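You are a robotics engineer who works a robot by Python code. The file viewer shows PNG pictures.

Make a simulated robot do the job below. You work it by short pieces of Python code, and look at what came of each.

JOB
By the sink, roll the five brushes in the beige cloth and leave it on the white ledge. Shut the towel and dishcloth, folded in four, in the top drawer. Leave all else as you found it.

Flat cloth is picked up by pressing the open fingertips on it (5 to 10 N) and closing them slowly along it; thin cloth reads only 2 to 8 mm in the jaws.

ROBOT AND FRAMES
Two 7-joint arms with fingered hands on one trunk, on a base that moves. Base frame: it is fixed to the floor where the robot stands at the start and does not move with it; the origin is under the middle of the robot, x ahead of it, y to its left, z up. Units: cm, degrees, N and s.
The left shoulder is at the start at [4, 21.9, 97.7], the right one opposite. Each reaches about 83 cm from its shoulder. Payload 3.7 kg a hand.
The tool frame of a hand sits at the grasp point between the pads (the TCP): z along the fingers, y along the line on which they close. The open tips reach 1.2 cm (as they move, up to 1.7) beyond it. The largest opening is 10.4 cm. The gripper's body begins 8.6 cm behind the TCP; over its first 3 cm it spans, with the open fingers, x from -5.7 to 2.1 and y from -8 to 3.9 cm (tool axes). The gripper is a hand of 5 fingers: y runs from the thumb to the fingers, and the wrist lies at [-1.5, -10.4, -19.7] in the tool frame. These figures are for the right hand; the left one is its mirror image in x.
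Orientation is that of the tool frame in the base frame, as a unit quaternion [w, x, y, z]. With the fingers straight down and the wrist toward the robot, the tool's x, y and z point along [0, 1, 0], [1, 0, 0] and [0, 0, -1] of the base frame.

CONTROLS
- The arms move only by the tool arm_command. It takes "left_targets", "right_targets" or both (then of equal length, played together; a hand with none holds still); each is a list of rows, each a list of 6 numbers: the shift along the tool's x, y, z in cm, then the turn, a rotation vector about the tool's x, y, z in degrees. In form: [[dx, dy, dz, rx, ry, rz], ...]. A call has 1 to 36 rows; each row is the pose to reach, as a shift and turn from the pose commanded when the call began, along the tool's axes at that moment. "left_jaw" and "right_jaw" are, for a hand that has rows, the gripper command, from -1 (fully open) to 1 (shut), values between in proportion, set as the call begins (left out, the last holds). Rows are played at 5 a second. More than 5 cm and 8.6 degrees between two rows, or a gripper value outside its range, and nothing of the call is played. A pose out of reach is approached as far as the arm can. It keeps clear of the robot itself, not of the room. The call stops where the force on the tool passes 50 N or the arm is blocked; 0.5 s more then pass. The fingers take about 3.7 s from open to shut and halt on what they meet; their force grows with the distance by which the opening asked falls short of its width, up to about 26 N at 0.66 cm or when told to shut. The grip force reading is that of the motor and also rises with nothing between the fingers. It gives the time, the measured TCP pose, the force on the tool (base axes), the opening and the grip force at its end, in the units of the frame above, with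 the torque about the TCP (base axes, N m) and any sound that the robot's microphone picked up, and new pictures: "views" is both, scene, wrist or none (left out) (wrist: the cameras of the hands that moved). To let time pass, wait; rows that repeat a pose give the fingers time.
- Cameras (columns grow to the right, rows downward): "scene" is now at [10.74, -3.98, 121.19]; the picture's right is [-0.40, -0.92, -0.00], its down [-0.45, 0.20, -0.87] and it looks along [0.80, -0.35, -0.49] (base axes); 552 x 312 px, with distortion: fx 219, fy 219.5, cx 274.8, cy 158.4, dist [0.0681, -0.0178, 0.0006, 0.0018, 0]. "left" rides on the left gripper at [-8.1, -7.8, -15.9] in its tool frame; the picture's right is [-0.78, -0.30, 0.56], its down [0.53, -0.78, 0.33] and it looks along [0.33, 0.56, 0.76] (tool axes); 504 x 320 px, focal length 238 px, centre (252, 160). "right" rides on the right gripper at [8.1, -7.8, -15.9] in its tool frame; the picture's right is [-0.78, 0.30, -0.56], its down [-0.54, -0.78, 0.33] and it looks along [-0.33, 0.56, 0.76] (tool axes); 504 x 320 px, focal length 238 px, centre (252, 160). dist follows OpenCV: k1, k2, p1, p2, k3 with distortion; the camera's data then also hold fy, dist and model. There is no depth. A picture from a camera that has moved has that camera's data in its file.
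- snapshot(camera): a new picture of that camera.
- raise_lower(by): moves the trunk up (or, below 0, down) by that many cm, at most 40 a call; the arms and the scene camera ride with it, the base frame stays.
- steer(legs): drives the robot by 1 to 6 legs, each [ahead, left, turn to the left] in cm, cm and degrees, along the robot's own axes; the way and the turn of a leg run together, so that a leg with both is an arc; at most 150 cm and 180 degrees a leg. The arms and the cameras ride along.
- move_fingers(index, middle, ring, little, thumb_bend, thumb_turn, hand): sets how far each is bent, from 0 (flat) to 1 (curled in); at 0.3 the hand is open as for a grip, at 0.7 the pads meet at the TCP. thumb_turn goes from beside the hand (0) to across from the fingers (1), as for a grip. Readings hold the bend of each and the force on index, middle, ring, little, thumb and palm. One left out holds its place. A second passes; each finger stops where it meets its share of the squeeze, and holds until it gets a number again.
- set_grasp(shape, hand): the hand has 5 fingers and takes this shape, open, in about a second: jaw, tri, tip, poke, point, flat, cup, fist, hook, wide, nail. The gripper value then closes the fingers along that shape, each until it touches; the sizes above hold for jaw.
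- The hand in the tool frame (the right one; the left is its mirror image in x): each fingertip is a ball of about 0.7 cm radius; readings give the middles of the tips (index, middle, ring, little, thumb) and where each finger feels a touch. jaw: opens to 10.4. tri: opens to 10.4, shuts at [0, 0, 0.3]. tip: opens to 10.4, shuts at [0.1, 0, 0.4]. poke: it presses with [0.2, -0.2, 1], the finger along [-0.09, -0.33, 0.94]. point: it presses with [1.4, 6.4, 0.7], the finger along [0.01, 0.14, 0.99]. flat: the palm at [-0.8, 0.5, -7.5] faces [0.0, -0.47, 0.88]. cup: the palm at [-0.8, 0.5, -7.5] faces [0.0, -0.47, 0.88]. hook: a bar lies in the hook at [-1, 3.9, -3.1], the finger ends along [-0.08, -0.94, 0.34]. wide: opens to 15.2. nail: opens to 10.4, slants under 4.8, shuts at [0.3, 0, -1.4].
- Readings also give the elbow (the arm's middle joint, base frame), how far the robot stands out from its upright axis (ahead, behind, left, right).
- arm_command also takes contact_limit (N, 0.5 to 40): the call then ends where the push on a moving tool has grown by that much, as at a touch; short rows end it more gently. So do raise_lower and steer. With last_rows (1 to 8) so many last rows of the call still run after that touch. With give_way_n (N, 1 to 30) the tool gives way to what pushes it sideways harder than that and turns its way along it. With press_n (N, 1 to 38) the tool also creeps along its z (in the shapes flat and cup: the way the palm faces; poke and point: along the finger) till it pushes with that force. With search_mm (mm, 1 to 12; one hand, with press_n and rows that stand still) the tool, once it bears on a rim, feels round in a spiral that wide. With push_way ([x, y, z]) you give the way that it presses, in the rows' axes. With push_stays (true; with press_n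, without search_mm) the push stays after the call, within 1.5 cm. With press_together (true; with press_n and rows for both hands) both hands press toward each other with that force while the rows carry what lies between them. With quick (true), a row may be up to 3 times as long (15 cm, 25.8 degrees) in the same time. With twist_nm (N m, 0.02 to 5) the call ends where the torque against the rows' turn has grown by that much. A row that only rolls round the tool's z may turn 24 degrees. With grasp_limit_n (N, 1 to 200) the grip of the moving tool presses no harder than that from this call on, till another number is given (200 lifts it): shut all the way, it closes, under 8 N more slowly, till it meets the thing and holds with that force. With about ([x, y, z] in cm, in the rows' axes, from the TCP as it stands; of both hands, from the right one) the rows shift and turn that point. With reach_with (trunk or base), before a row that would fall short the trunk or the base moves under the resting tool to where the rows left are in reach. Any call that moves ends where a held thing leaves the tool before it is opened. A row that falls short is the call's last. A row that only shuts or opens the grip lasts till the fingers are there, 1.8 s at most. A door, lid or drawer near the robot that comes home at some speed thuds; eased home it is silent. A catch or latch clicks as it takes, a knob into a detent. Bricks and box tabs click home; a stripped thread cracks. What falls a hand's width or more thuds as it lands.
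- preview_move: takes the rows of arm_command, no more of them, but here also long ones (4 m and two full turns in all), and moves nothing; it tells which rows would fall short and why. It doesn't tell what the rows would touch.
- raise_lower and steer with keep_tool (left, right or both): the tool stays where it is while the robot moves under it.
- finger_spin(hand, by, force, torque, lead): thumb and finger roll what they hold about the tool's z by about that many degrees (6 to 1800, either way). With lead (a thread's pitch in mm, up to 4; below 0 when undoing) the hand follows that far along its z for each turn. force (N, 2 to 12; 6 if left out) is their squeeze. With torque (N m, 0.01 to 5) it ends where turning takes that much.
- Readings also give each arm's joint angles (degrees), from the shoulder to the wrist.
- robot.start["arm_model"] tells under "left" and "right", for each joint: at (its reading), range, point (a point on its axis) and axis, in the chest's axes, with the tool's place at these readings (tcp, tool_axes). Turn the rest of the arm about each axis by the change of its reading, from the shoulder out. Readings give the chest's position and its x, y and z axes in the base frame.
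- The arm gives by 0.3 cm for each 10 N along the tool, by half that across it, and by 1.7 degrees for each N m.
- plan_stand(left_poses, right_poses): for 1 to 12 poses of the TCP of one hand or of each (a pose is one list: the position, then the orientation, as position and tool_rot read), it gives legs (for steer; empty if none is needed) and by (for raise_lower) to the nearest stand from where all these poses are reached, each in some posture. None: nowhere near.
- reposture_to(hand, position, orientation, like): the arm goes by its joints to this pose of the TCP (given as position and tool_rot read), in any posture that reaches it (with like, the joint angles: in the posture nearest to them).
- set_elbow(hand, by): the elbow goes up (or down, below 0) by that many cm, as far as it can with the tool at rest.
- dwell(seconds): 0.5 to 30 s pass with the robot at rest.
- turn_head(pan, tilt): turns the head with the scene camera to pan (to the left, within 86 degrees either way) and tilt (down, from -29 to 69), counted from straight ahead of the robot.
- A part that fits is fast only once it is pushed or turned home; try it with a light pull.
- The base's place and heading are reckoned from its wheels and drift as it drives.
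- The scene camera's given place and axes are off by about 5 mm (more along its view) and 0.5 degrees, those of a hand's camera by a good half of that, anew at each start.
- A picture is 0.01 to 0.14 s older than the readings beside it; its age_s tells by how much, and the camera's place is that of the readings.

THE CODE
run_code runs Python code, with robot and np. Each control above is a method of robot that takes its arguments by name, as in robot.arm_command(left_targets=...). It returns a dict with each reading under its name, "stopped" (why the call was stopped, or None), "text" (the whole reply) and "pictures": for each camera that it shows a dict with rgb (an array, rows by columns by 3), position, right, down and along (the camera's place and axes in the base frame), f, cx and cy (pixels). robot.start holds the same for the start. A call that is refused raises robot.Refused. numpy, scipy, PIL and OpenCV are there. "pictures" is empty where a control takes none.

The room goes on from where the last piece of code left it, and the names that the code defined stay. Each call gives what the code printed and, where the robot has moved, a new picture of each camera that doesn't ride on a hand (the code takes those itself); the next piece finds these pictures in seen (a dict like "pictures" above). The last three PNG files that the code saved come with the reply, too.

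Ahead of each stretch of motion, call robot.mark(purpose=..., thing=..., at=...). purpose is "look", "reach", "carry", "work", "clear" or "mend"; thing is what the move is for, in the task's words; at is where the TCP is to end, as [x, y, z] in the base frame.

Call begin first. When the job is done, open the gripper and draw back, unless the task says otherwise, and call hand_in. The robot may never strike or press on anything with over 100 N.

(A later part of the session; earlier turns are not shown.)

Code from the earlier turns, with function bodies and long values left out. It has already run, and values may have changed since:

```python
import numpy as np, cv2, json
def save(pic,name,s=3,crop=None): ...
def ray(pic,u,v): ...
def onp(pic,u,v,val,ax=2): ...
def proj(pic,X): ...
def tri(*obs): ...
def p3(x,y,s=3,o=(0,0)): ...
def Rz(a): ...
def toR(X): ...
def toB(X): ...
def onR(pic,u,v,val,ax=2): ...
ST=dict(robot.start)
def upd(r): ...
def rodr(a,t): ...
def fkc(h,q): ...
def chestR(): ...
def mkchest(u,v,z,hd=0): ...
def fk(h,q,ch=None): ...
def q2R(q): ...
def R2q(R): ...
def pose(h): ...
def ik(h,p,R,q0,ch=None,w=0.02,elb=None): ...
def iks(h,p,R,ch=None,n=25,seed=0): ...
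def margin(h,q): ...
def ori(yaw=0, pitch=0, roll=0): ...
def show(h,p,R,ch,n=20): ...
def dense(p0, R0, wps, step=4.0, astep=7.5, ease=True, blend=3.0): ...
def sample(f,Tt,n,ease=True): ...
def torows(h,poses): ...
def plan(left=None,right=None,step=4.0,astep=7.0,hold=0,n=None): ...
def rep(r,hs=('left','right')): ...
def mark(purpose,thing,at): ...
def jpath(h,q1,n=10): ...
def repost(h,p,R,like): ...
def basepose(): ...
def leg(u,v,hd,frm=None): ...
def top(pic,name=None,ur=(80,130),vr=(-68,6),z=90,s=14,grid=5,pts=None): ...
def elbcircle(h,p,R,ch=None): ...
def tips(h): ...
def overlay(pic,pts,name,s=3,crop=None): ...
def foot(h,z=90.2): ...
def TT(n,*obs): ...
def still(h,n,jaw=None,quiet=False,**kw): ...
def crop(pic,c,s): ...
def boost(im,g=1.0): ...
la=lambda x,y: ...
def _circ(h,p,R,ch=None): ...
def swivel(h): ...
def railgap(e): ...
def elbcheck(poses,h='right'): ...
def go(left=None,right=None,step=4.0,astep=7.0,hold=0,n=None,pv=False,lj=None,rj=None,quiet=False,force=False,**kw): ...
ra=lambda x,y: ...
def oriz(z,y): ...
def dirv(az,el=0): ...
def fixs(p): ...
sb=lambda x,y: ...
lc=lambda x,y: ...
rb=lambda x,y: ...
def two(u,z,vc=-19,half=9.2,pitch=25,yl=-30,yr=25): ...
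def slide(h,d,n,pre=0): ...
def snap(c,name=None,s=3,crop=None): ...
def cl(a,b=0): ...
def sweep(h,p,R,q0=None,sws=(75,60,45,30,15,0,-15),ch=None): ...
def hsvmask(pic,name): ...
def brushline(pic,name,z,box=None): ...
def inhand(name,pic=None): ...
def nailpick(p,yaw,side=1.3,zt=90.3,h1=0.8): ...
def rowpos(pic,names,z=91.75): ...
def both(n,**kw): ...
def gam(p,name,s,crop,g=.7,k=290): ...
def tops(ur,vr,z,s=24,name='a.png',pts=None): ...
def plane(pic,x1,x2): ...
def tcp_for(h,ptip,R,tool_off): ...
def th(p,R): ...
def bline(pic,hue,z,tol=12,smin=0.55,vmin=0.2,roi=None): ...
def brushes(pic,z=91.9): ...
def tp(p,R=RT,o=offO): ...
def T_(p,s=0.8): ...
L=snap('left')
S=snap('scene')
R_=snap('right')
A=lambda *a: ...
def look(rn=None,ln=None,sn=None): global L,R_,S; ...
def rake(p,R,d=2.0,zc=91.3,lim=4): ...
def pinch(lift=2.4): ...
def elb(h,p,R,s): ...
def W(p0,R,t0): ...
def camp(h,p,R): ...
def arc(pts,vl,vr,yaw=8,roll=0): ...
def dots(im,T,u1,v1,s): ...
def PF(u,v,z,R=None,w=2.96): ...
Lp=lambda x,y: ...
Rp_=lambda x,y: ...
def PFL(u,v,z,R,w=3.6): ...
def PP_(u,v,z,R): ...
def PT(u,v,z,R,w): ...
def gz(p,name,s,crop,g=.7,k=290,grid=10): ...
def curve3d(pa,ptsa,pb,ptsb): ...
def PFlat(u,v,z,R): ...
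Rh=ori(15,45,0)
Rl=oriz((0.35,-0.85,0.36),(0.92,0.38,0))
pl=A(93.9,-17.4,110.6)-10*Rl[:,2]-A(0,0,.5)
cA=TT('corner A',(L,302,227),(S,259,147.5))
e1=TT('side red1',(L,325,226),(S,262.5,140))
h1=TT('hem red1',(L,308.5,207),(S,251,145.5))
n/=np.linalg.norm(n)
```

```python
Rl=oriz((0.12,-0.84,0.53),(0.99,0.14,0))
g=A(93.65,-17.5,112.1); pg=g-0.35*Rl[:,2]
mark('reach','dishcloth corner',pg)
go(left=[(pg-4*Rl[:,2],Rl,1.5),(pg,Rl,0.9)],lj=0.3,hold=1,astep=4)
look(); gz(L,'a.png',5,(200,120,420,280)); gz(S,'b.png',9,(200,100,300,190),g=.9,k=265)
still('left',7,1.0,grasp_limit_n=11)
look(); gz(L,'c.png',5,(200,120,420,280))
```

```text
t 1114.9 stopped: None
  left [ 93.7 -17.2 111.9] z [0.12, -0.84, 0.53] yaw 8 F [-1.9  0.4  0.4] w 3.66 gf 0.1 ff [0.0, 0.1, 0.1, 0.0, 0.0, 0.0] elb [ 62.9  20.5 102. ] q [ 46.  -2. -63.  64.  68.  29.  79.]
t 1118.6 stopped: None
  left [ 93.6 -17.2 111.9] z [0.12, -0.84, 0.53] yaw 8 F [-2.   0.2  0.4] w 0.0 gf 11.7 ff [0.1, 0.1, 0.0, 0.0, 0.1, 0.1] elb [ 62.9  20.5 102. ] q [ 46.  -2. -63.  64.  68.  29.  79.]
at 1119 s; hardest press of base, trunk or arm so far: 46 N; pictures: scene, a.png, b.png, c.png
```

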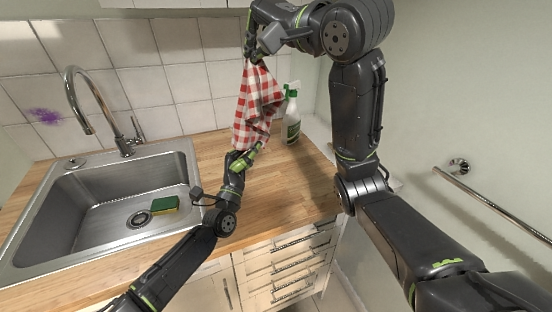

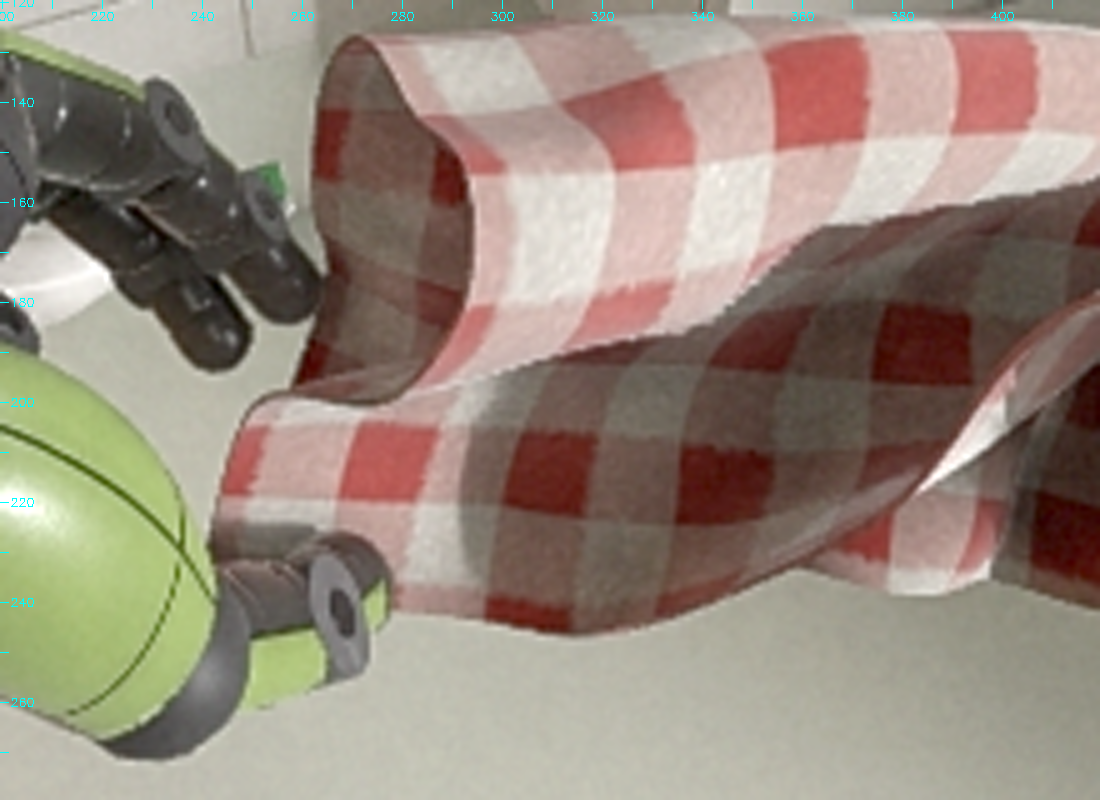

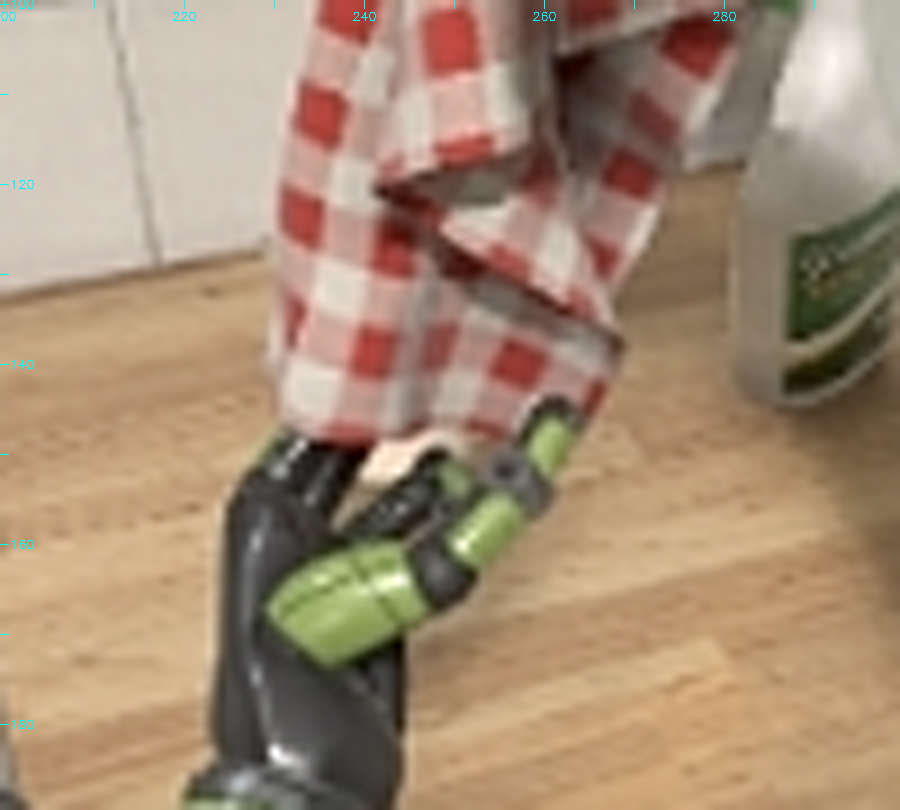

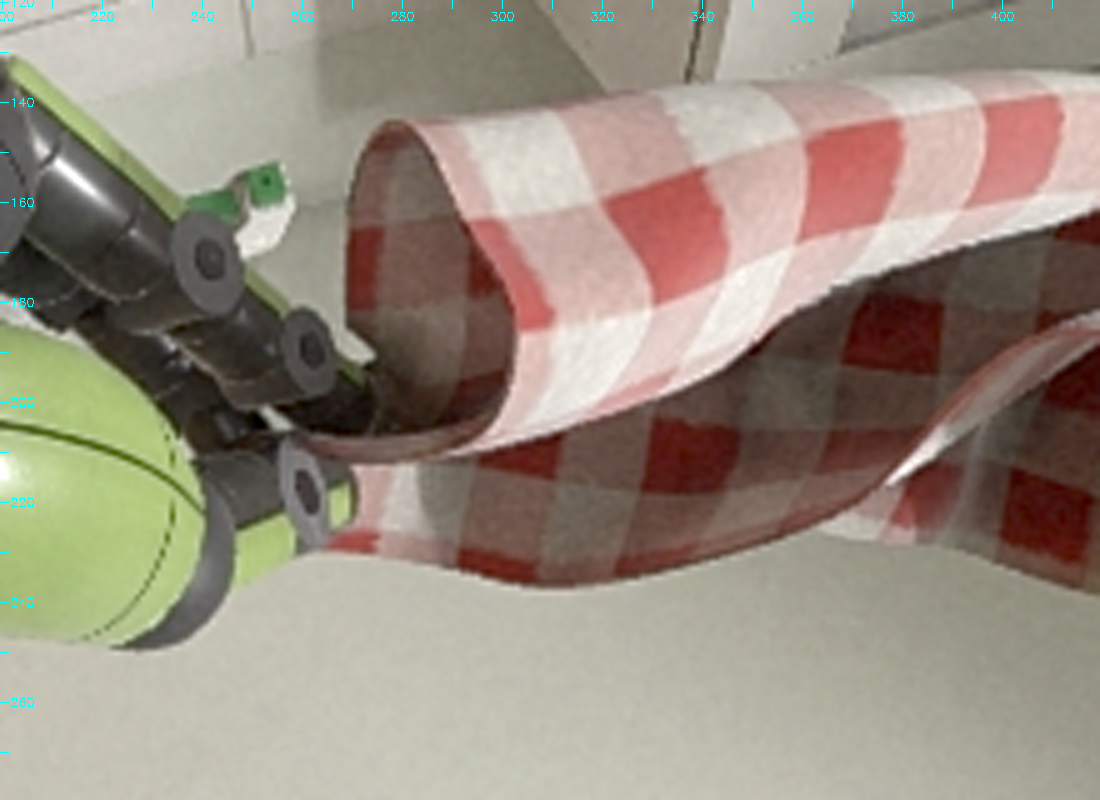

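```python
Rl=ori(-12,28,-35)
mark('work','dishcloth',A(92,-12,127))
go(left=[(A(93,-14.5,117),oriz((0.2,-0.95,0.05),(0.98,0.2,0))),(A(92,-12,126),Rl)],right=[(A(91.5,-26,131),ori(12,45,5)),(A(92,-30,120),ori(10,45,10))],astep=6,step=2.2)
look(); gam(S,'a.png',2.2,(0,0,552,312))
go(right=[(A(91,-32,119.5),ori(10,45,10),0.6)],rj=0.0,quiet=True)
go(left=[(A(92,-12,128),Rl)],right=[(A(84,-36,112),ori(20,45,15))],step=2.0,hold=6)
look(); gam(S,'b.png',2.2,(0,0,552,312)); gam(R_,'c.png',2.2,(0,0,504,320))
```

```text
t 1123.8 stopped: None
  left [ 91.9 -11.9 125.9] z [0.26, -0.64, -0.72] yaw -12 F [-1.9  0.1 -0.3] w 0.0 gf 11.1 ff [0.0, 0.0, 0.0, 0.0, 0.1, 0.0] elb [ 70.9  28.8 121. ] q [ 84.  13. -60.  94.  42. -58.  71.]
  right [ 92.  -29.9 119.9] z [0.65, 0.29, -0.7] yaw 10 F [-1.1 -0.6  1.4] w 0.0 gf 11.4 ff [0.0, 0.0, 0.0, 0.0, 0.1, 0.0] elb [ 57.5 -33.9 101.1] q [ 36.  24.  18. 112.  50. -74.  -8.]
t 1129.1 stopped: None
  left [ 92. -12. 128.] z [0.26, -0.64, -0.72] yaw -12 F [-2.   0.3 -0.1] w 0.0 gf 11.1 ff [0.0, 0.1, 0.1, 0.0, 0.0, 0.0] elb [ 70.9  28.7 122.7] q [ 86.  13. -60.  92.  44. -58.  70.]
  right [ 84.  -36.  112.1] z [0.56, 0.48, -0.68] yaw 20 F [-0.7 -1.4  1.3] w 5.18 gf 0.1 ff [0.0, 0.1, 0.0, 0.1, 0.0, 0.0] elb [ 49.7 -35.9  98. ] q [ 19.  27.  38. 106.  82. -81. -30.]
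at 1130 s; hardest press of base, trunk or arm so far: 46 N; pictures: scene, a.png, b.png, c.png
```

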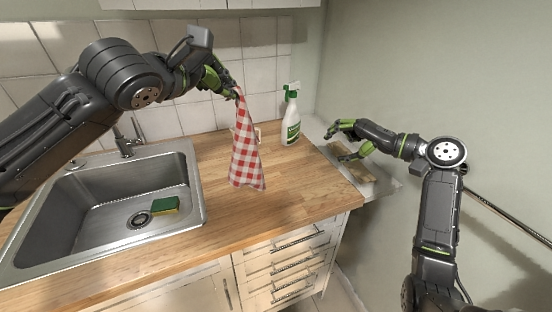

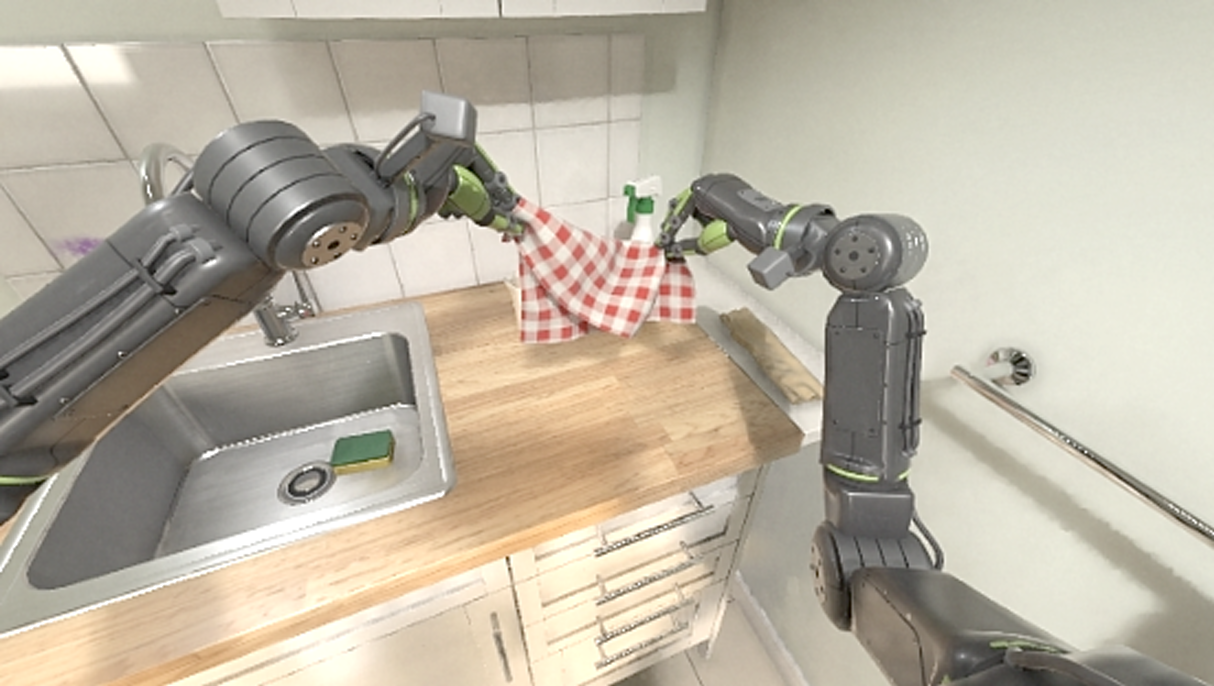

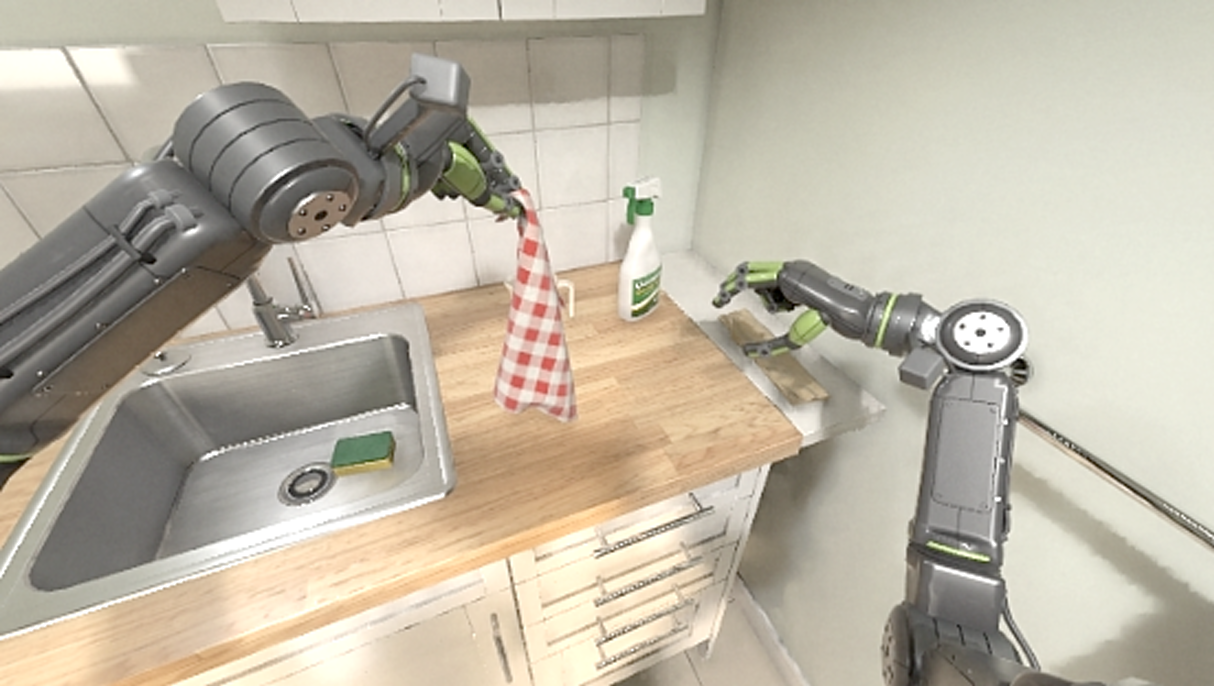

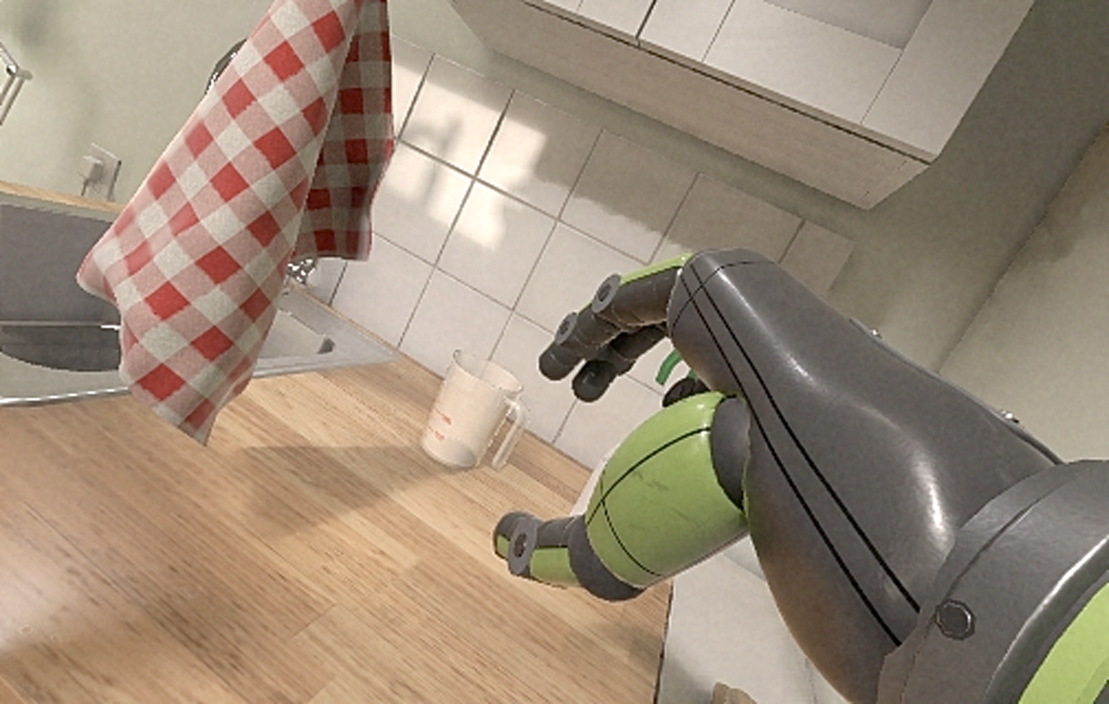

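```python
gam(L,'a.png',2.2,(0,0,504,320)); gz(R_,'b.png',5,(20,0,220,210)); gz(S,'c.png',9,(200,80,290,200),g=.9,k=265)
print(toR(L['position']),toR(R_['position']),toR(S['position']))
```

```text
[ 77.6  -6.3 140. ] [ 65.8 -38.9 118.5] [ 45.8  -2.7 145.8]
at 1130 s; hardest press of base, trunk or arm so far: 46 N; pictures: a.png, b.png, c.png
```

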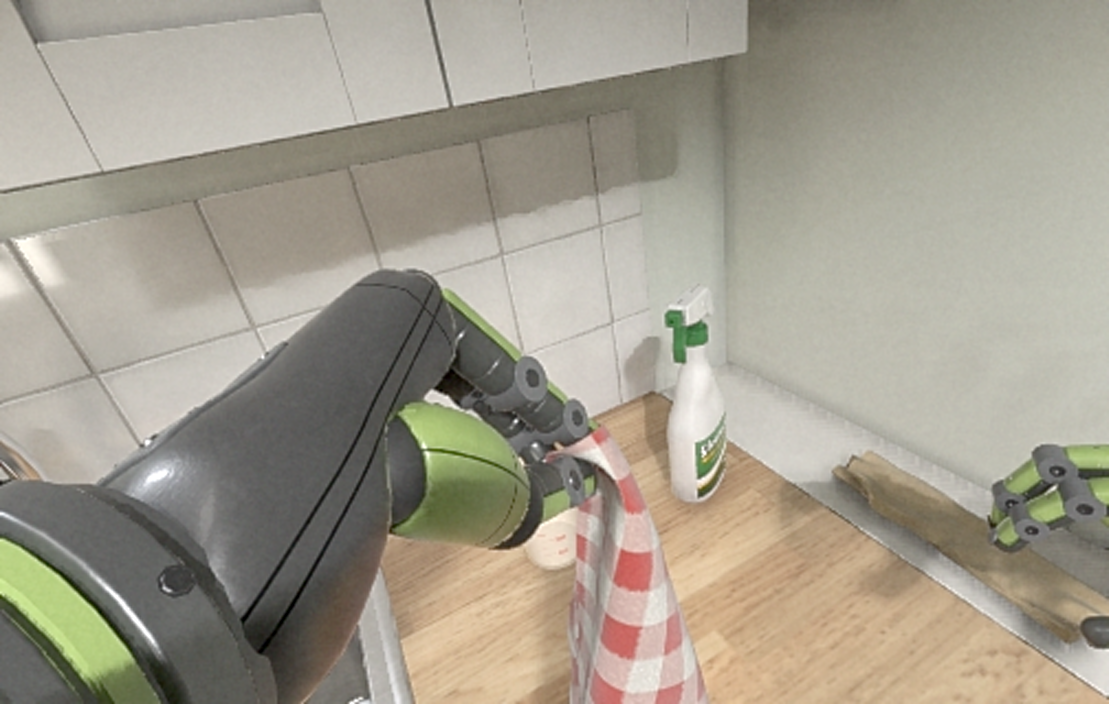

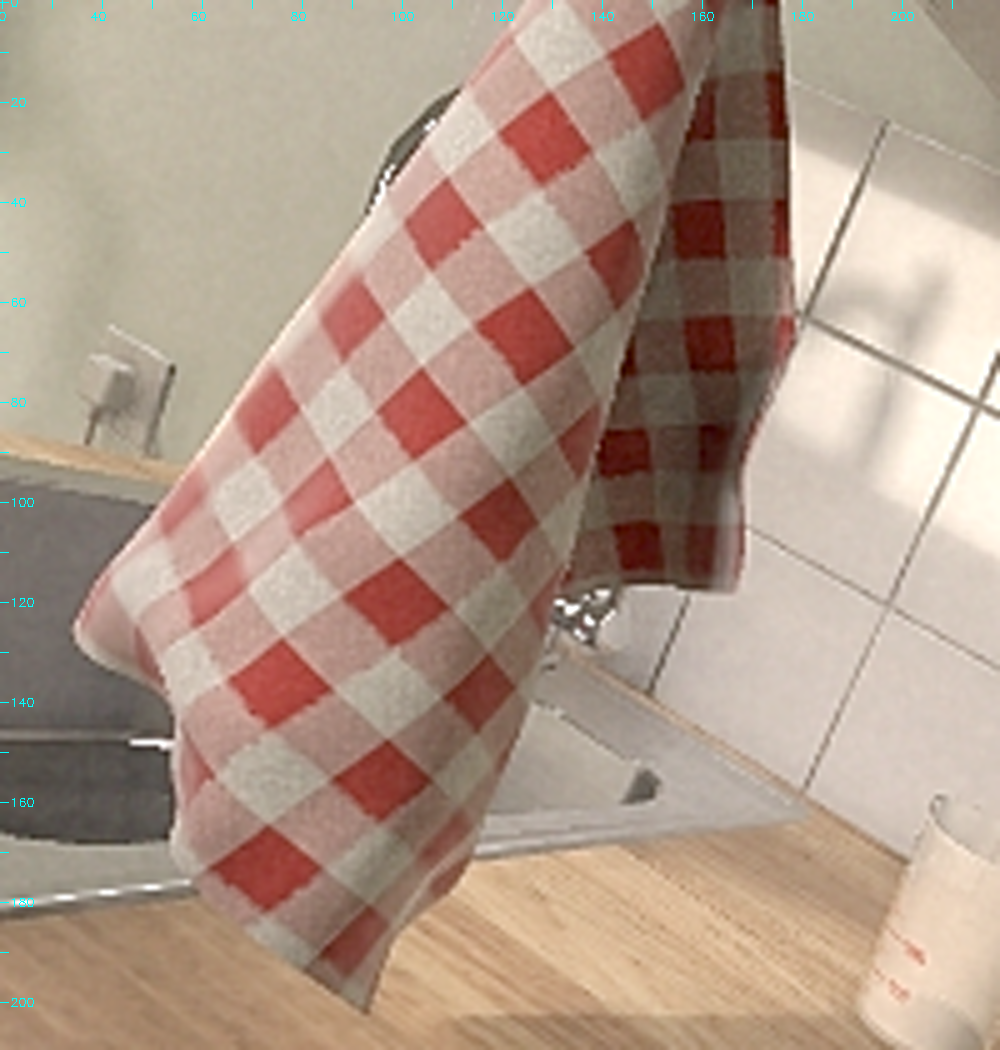

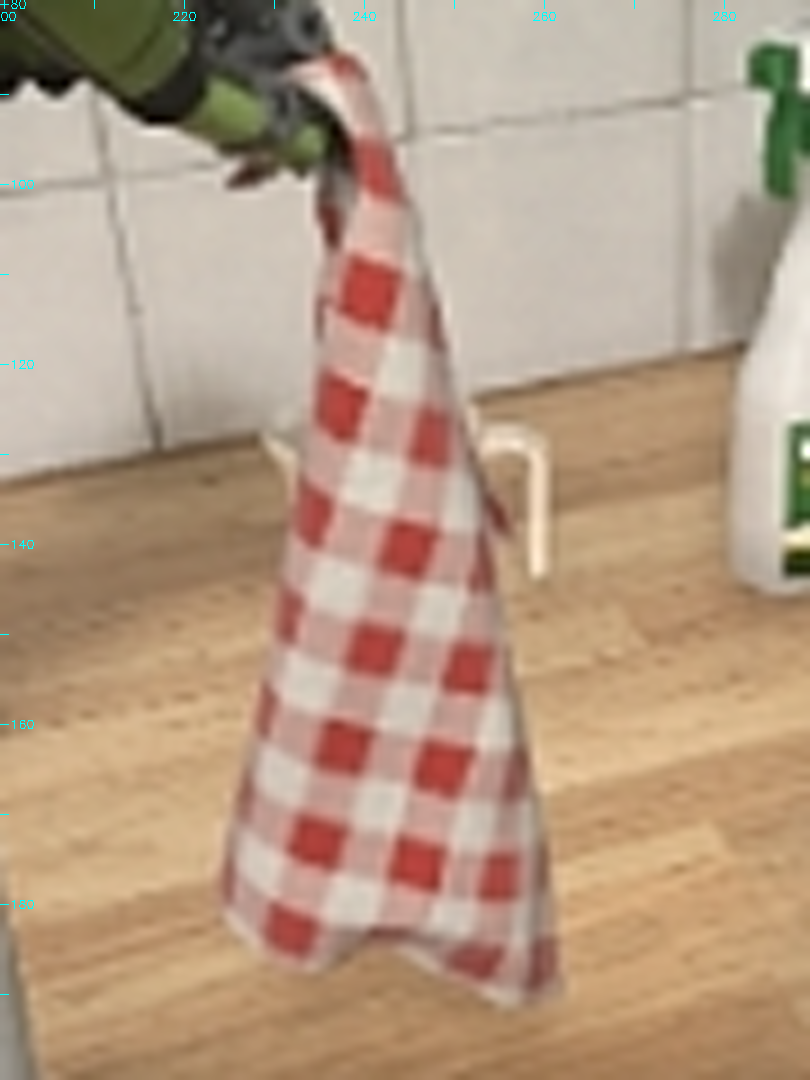

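```python
Rl=ori(-75,25,-25)
mark('work','dishcloth',A(90,-13,132))
go(left=[(A(90,-13,132),Rl)],astep=5,hold=8)
look(); gam(S,'a.png',2.2,(0,0,552,312)); gam(R_,'b.png',2.2,(0,0,504,320))
```

```text
t 1134.1 stopped: None
  left [ 90. -13. 132.] z [-0.31, -0.48, -0.82] yaw -75 F [-1.4  0.4  0.5] w 0.0 gf 11.4 ff [0.0, 0.1, 0.0, 0.1, 0.0, 0.0] elb [ 67.6  13.4 134.6] q [109. -16. -49.   2. 119. -87. -42.]
at 1135 s; hardest press of base, trunk or arm so far: 46 N; pictures: scene, a.png, b.png
```

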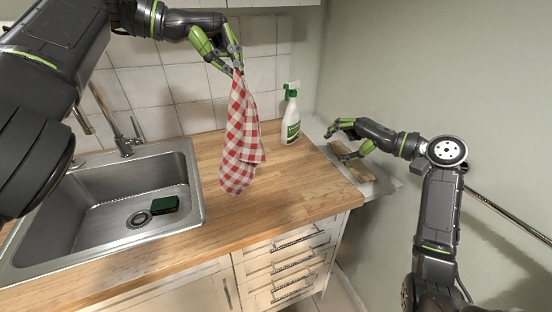

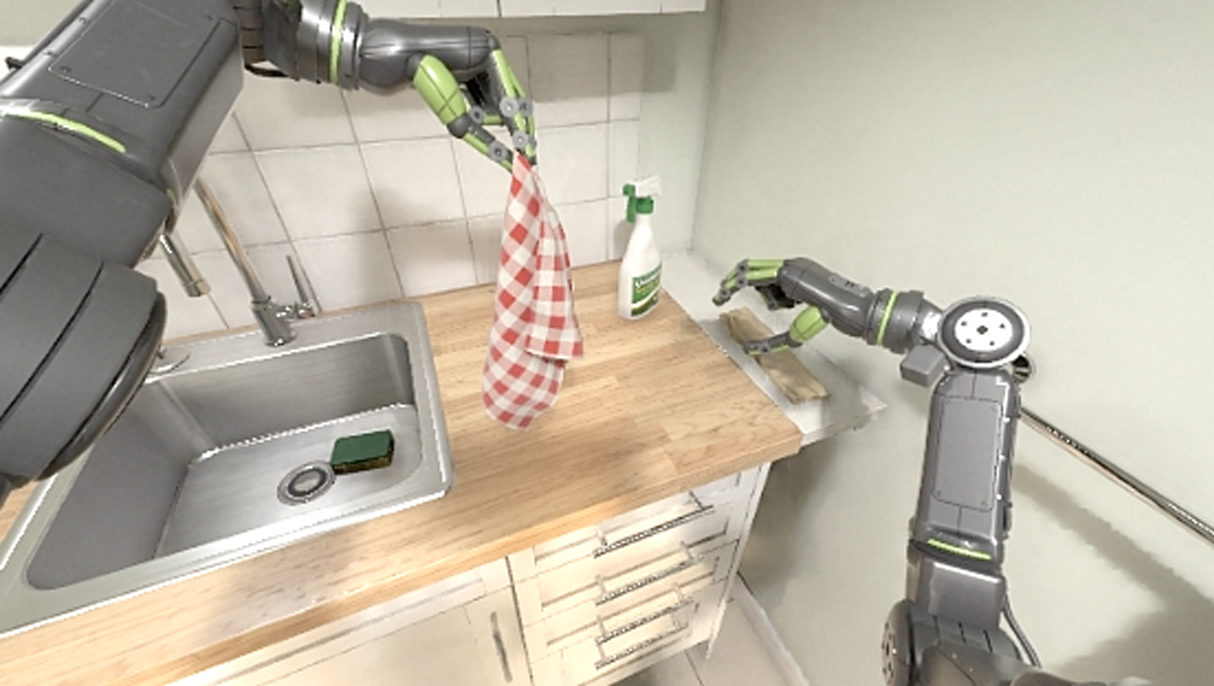

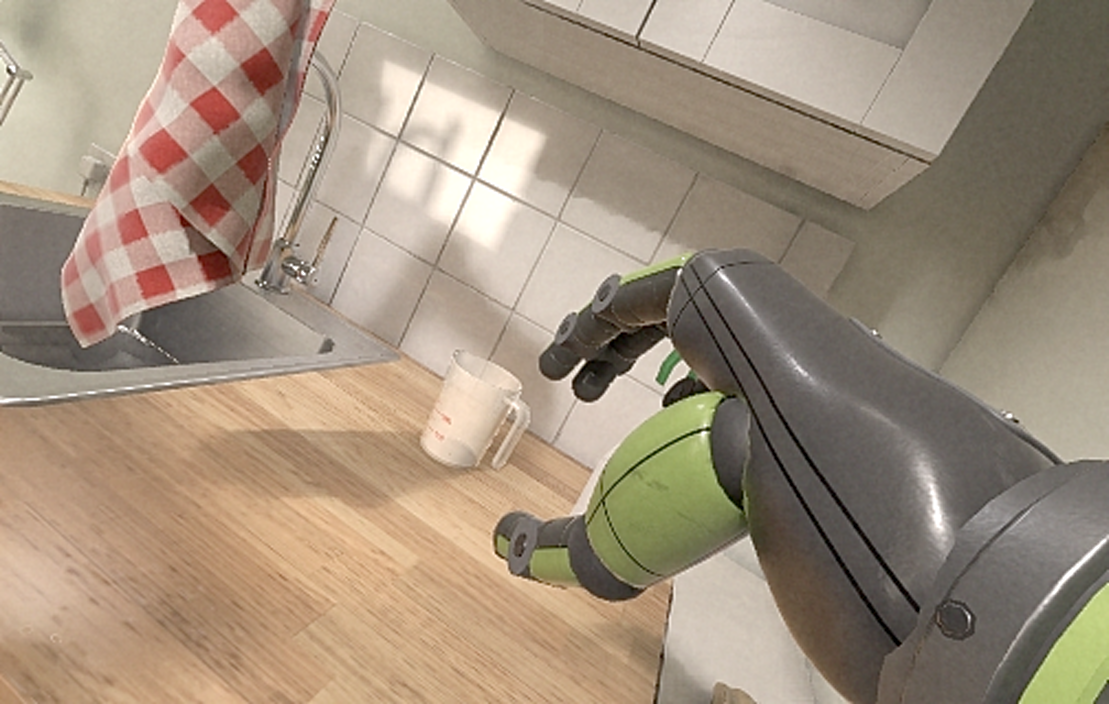

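```python
gz(R_,'b.png',7,(15,0,165,165)); gz(S,'c.png',9,(205,90,285,205),g=.9,k=265); gam(L,'a.png',2.2,(0,0,504,320))
```

```text
at 1135 s; hardest press of base, trunk or arm so far: 46 N; pictures: b.png, c.png, a.png
```

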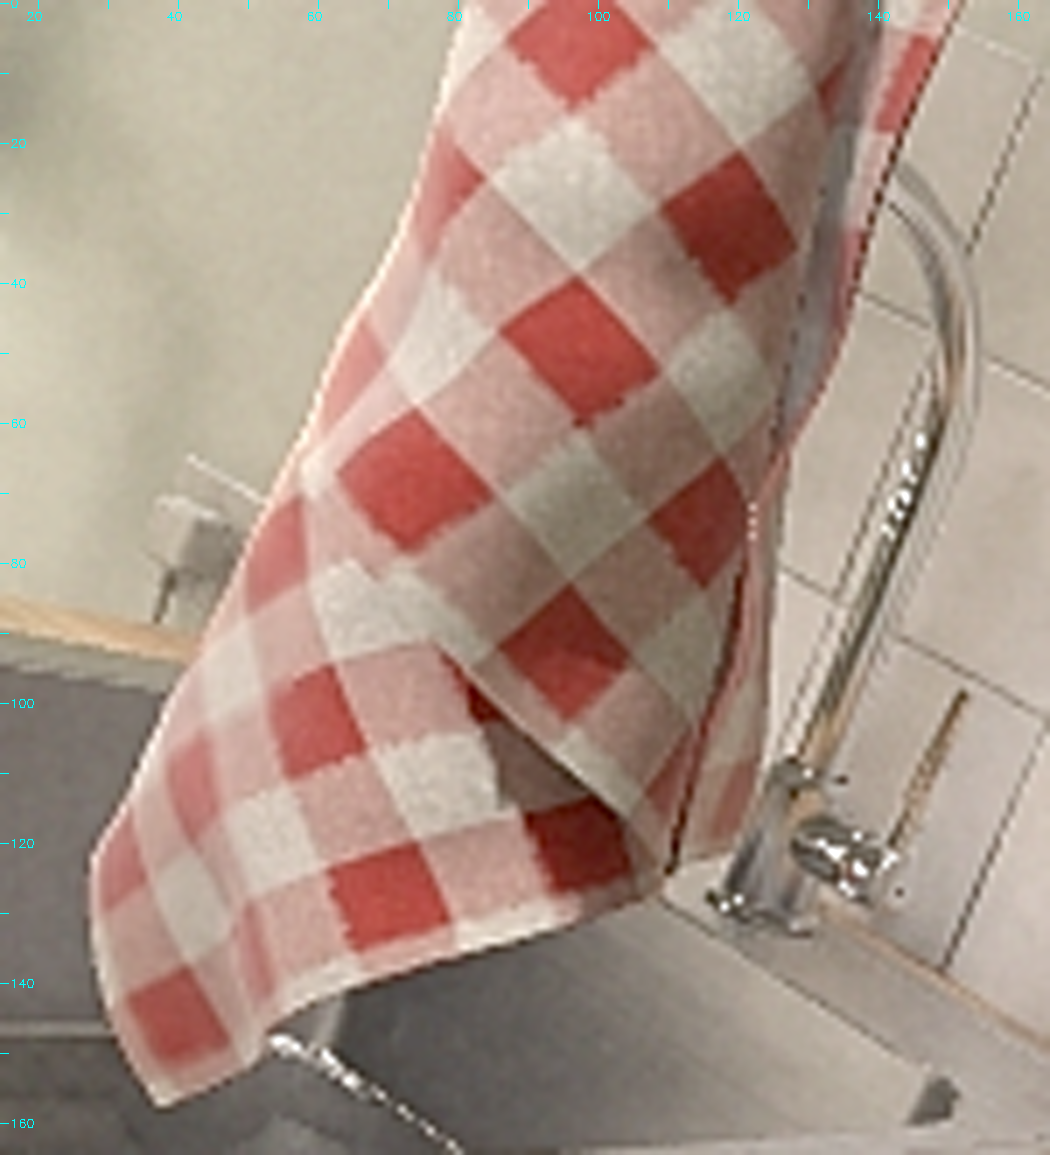

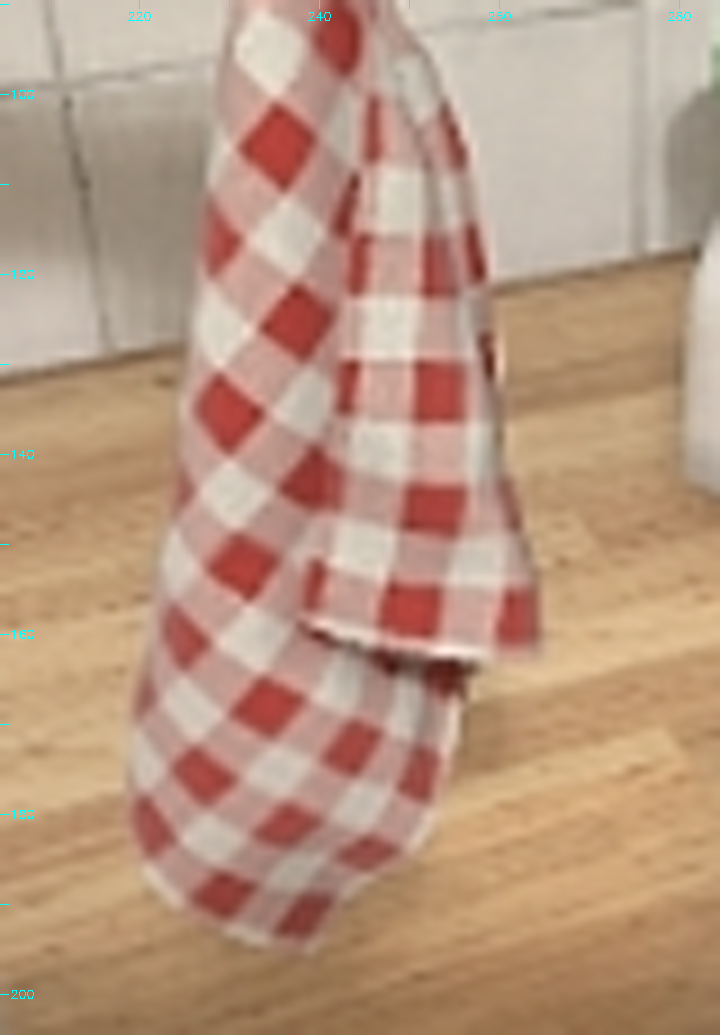

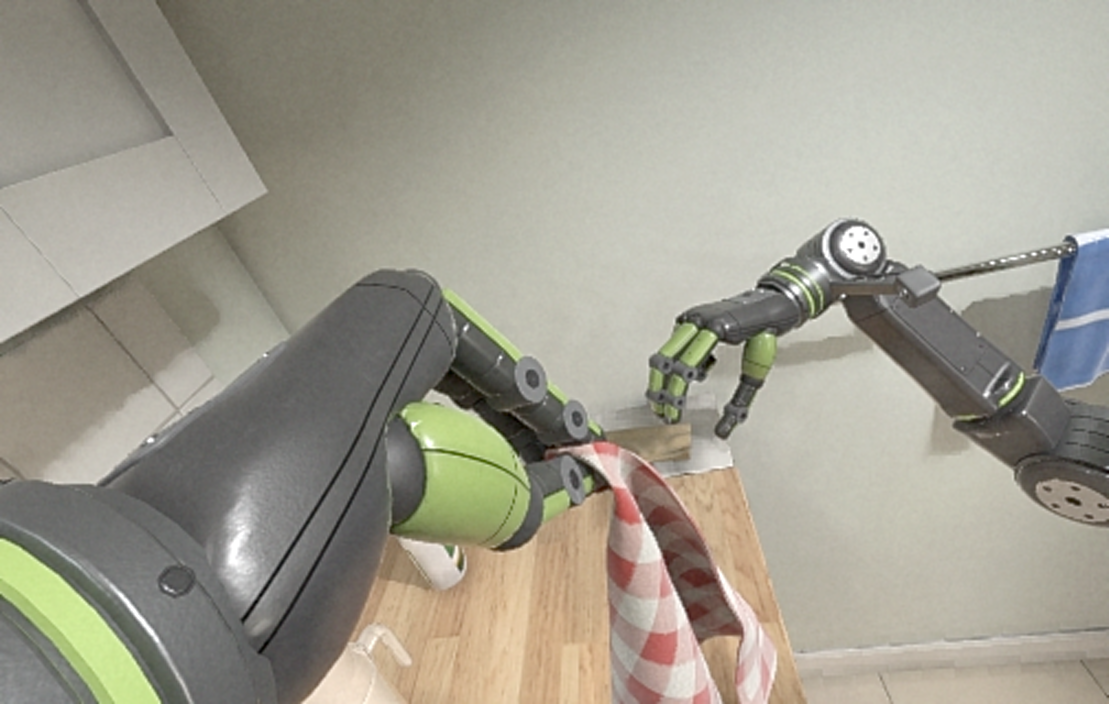

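```python
TT('corner?',(R_,110,124),(S,265,162))
TT('corner? b',(R_,110,124),(S,238,159))
TT('red1',(R_,95,93),(S,262,158))
TT('red1 b',(R_,95,93),(S,250,157.5))
TT('red0',(R_,73.5,68),(S,250,157.5))
TT('red0 b',(R_,73.5,68),(S,239,155))
TT('red2',(R_,97,49),(S,252.5,146))
TT('red3',(R_,118.5,32),(S,253,133))
TT('red3b',(R_,118.5,32),(S,258,131))
TT('low',(R_,38,157),(S,238,195))
for nm,(x,y) in dict(corner=(110,124),red1=(95,93),red0=(73.5,68),edge=(122,72)).items():
    o,d=ray(R_,x,y); P=np.array([o+d*t for t in (22,26,30,34,38)]); print(nm,toR(P).round(1).tolist(),proj(S,P).round(0).tolist(),(proj(L,P)*2.2).round(0).tolist())
```

```text
corner? [ 87.3 -17.3 109.9] [0.08, 0.08]
corner? b [ 93.3 -11.5 107.8] [0.23, 0.23]
red1 [ 85.6 -15.9 112.7] [0.02, 0.02]
red1 b [ 87.7 -13.5 112.1] [0.01, 0.01]
red0 [ 85.1 -12.9 114.1] [0.07, 0.07]
red0 b [ 86.9 -10.7 113.9] [0.31, 0.31]
red2 [ 85.9 -13.9 116.8] [0.11, 0.11]
red3 [ 87.  -14.5 119.4] [0.07, 0.07]
red3b [ 86.4 -15.5 119.7] [0.26, 0.26]
low [ 87.   -9.1 101.3] [0.07, 0.07]
corner [[80.8, -23.9, 112.6], [83.5, -21.2, 111.5], [86.2, -18.5, 110.4], [89.0, -15.7, 109.3], [91.7, -13.0, 108.3]] [[300.0, 162.0], [285.0, 162.0], [271.0, 162.0], [257.0, 161.0], [245.0, 161.0]] [[773.0, 517.0], [743.0, 566.0], [712.0, 618.0], [678.0, 674.0], [642.0, 733.0]]
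red1 [[79.9, -22.5, 114.4], [82.5, -19.5, 113.6], [85.0, -16.6, 112.9], [87.6, -13.6, 112.1], [90.2, -10.6, 111.4]] [[297.0, 160.0], [281.0, 159.0], [265.0, 158.0], [250.0, 158.0], [236.0, 157.0]] [[791.0, 515.0], [763.0, 567.0], [733.0, 624.0], [699.0, 688.0], [662.0, 759.0]]
red0 [[78.8, -21.4, 115.5], [81.1, -18.2, 114.9], [83.5, -15.0, 114.4], [85.8, -11.8, 113.9], [88.2, -8.6, 113.3]] [[295.0, 160.0], [278.0, 159.0], [261.0, 159.0], [245.0, 158.0], [229.0, 157.0]] [[816.0, 516.0], [793.0, 572.0], [766.0, 635.0], [736.0, 708.0], [701.0, 791.0]]
edge [[81.0, -23.1, 116.6], [83.7, -20.2, 116.3], [86.5, -17.3, 115.9], [89.3, -14.4, 115.6], [92.0, -11.6, 115.2]] [[298.0, 149.0], [281.0, 146.0], [266.0, 144.0], [251.0, 142.0], [236.0, 140.0]] [[769.0, 487.0], [736.0, 534.0], [699.0, 586.0], [657.0, 643.0], [611.0, 708.0]]
at 1135 s; hardest press of base, trunk or arm so far: 46 N; pictures: none, as the robot has not moved
```

```python
mark('reach','dishcloth corner',A(92,-23,111))
r=upd(robot.steer(legs=[[7,0,0]],keep_tool='left')); print(r['stopped'],basepose(),pose('left')[0],pose('right')[0],ST['left_joint angles'])
def hs(az,tilt=0):   # right 'handshake' pose: fingers along azimuth az, index side up
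    a=np.radians(az); t=np.radians(tilt)
    return oriz((np.cos(a)*np.cos(t),np.sin(a)*np.cos(t),np.sin(t)),(np.sin(a),-np.cos(a),0))
Rr=hs(135,0); pr=A(93,-23,111)
print(pr+Rr@A(-1.5,-10.4,-19.7),camp('right',pr,Rr))
go(right=[(pr,Rr)],pv=True,astep=6)
```

```text
None (np.float64(35.54548890547897), np.float64(1.6759231696207844), np.float64(-0.10000000000000142)) [ 90. -13. 132.] [ 84.  -36.  112.1] [109.4, -15.6, -48.9, 2.1, 118.7, -87.1, -42.2]
[ 99.6 -44.3 109.5] [ 98.7 -39.8 119.1]
swivel, rail gap now, with drift: (8, np.float64(10.6), np.float64(9.4))
18 rows: right hand would fall short: row 15, 16, 17, 18 (row 15: the arm is stretched; short by 1.1 cm and 6.0 degrees; no clear posture reaches the last pose from here; it does with the base 10.0 cm ahead and 0.0 to the left and the trunk moved by -15.0; it does with the tool turned by [0.0, 0.0, -30.0] degrees about the base axes; with reach_with the robot looks for a place from which the rows are in reach)
at 1135 s; hardest press of base, trunk or arm so far: 46 N; pictures: scene
```

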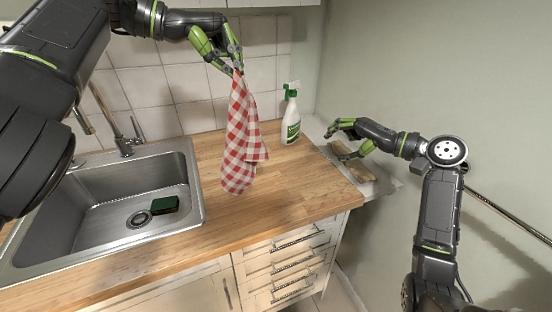

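```python
print(r['text'][:300])
Rl=ori(-90,25,-8)
go(left=[(A(84,-13,132),Rl)],astep=3,step=1.2)
r=upd(robot.steer(legs=[[7,0,0]])); print(r['stopped'],basepose(),pose('left')[0],pose('right')[0])
r=upd(robot.dwell(seconds=1.0))
look(); gz(R_,'b.png',4,(0,0,260,240)); gz(S,'c.png',7,(190,80,330,230),g=.9,k=265); gam(L,'a.png',2.2,(0,0,504,320))
```

```text
time_s: 1135.2
left_position: [86.96, -26.5, 132.04]
left_tool_rot: [0.224, 0.954, 0.009, -0.2]
left_ft_force: [-1.3, 0.7, 0.5]
left_wrist_torque: [0.03, -0.11, 0.22]
left_grip_width: 0.0
left_gripper_force: 11.2
left_shape: tri
left_bend: [0.7, 0.72, 1.0, 1.0, 0.7, 1.0]
left_finger forces: [0.0, 0.
t 1137.2 stopped: None
  left [ 83.8 -12.9 131.9] z [-0.14, -0.42, -0.9] yaw -90 F [-2.   0.4 -0.1] w 0.0 gf 10.7 ff [0.0, 0.0, 0.0, 0.0, 0.0, 0.0] elb [ 70.8  23.1 129.3] q [ 99.   2. -55.  55. 118. -75. -30.]
None (np.float64(42.28061038821317), np.float64(1.361060321999355), np.float64(-0.40000000000000036)) [ 90.9 -13.  131.9] [ 91.1 -36.1 112. ]
at 1141 s; hardest press of base, trunk or arm so far: 46 N; pictures: scene, b.png, c.png, a.png
```

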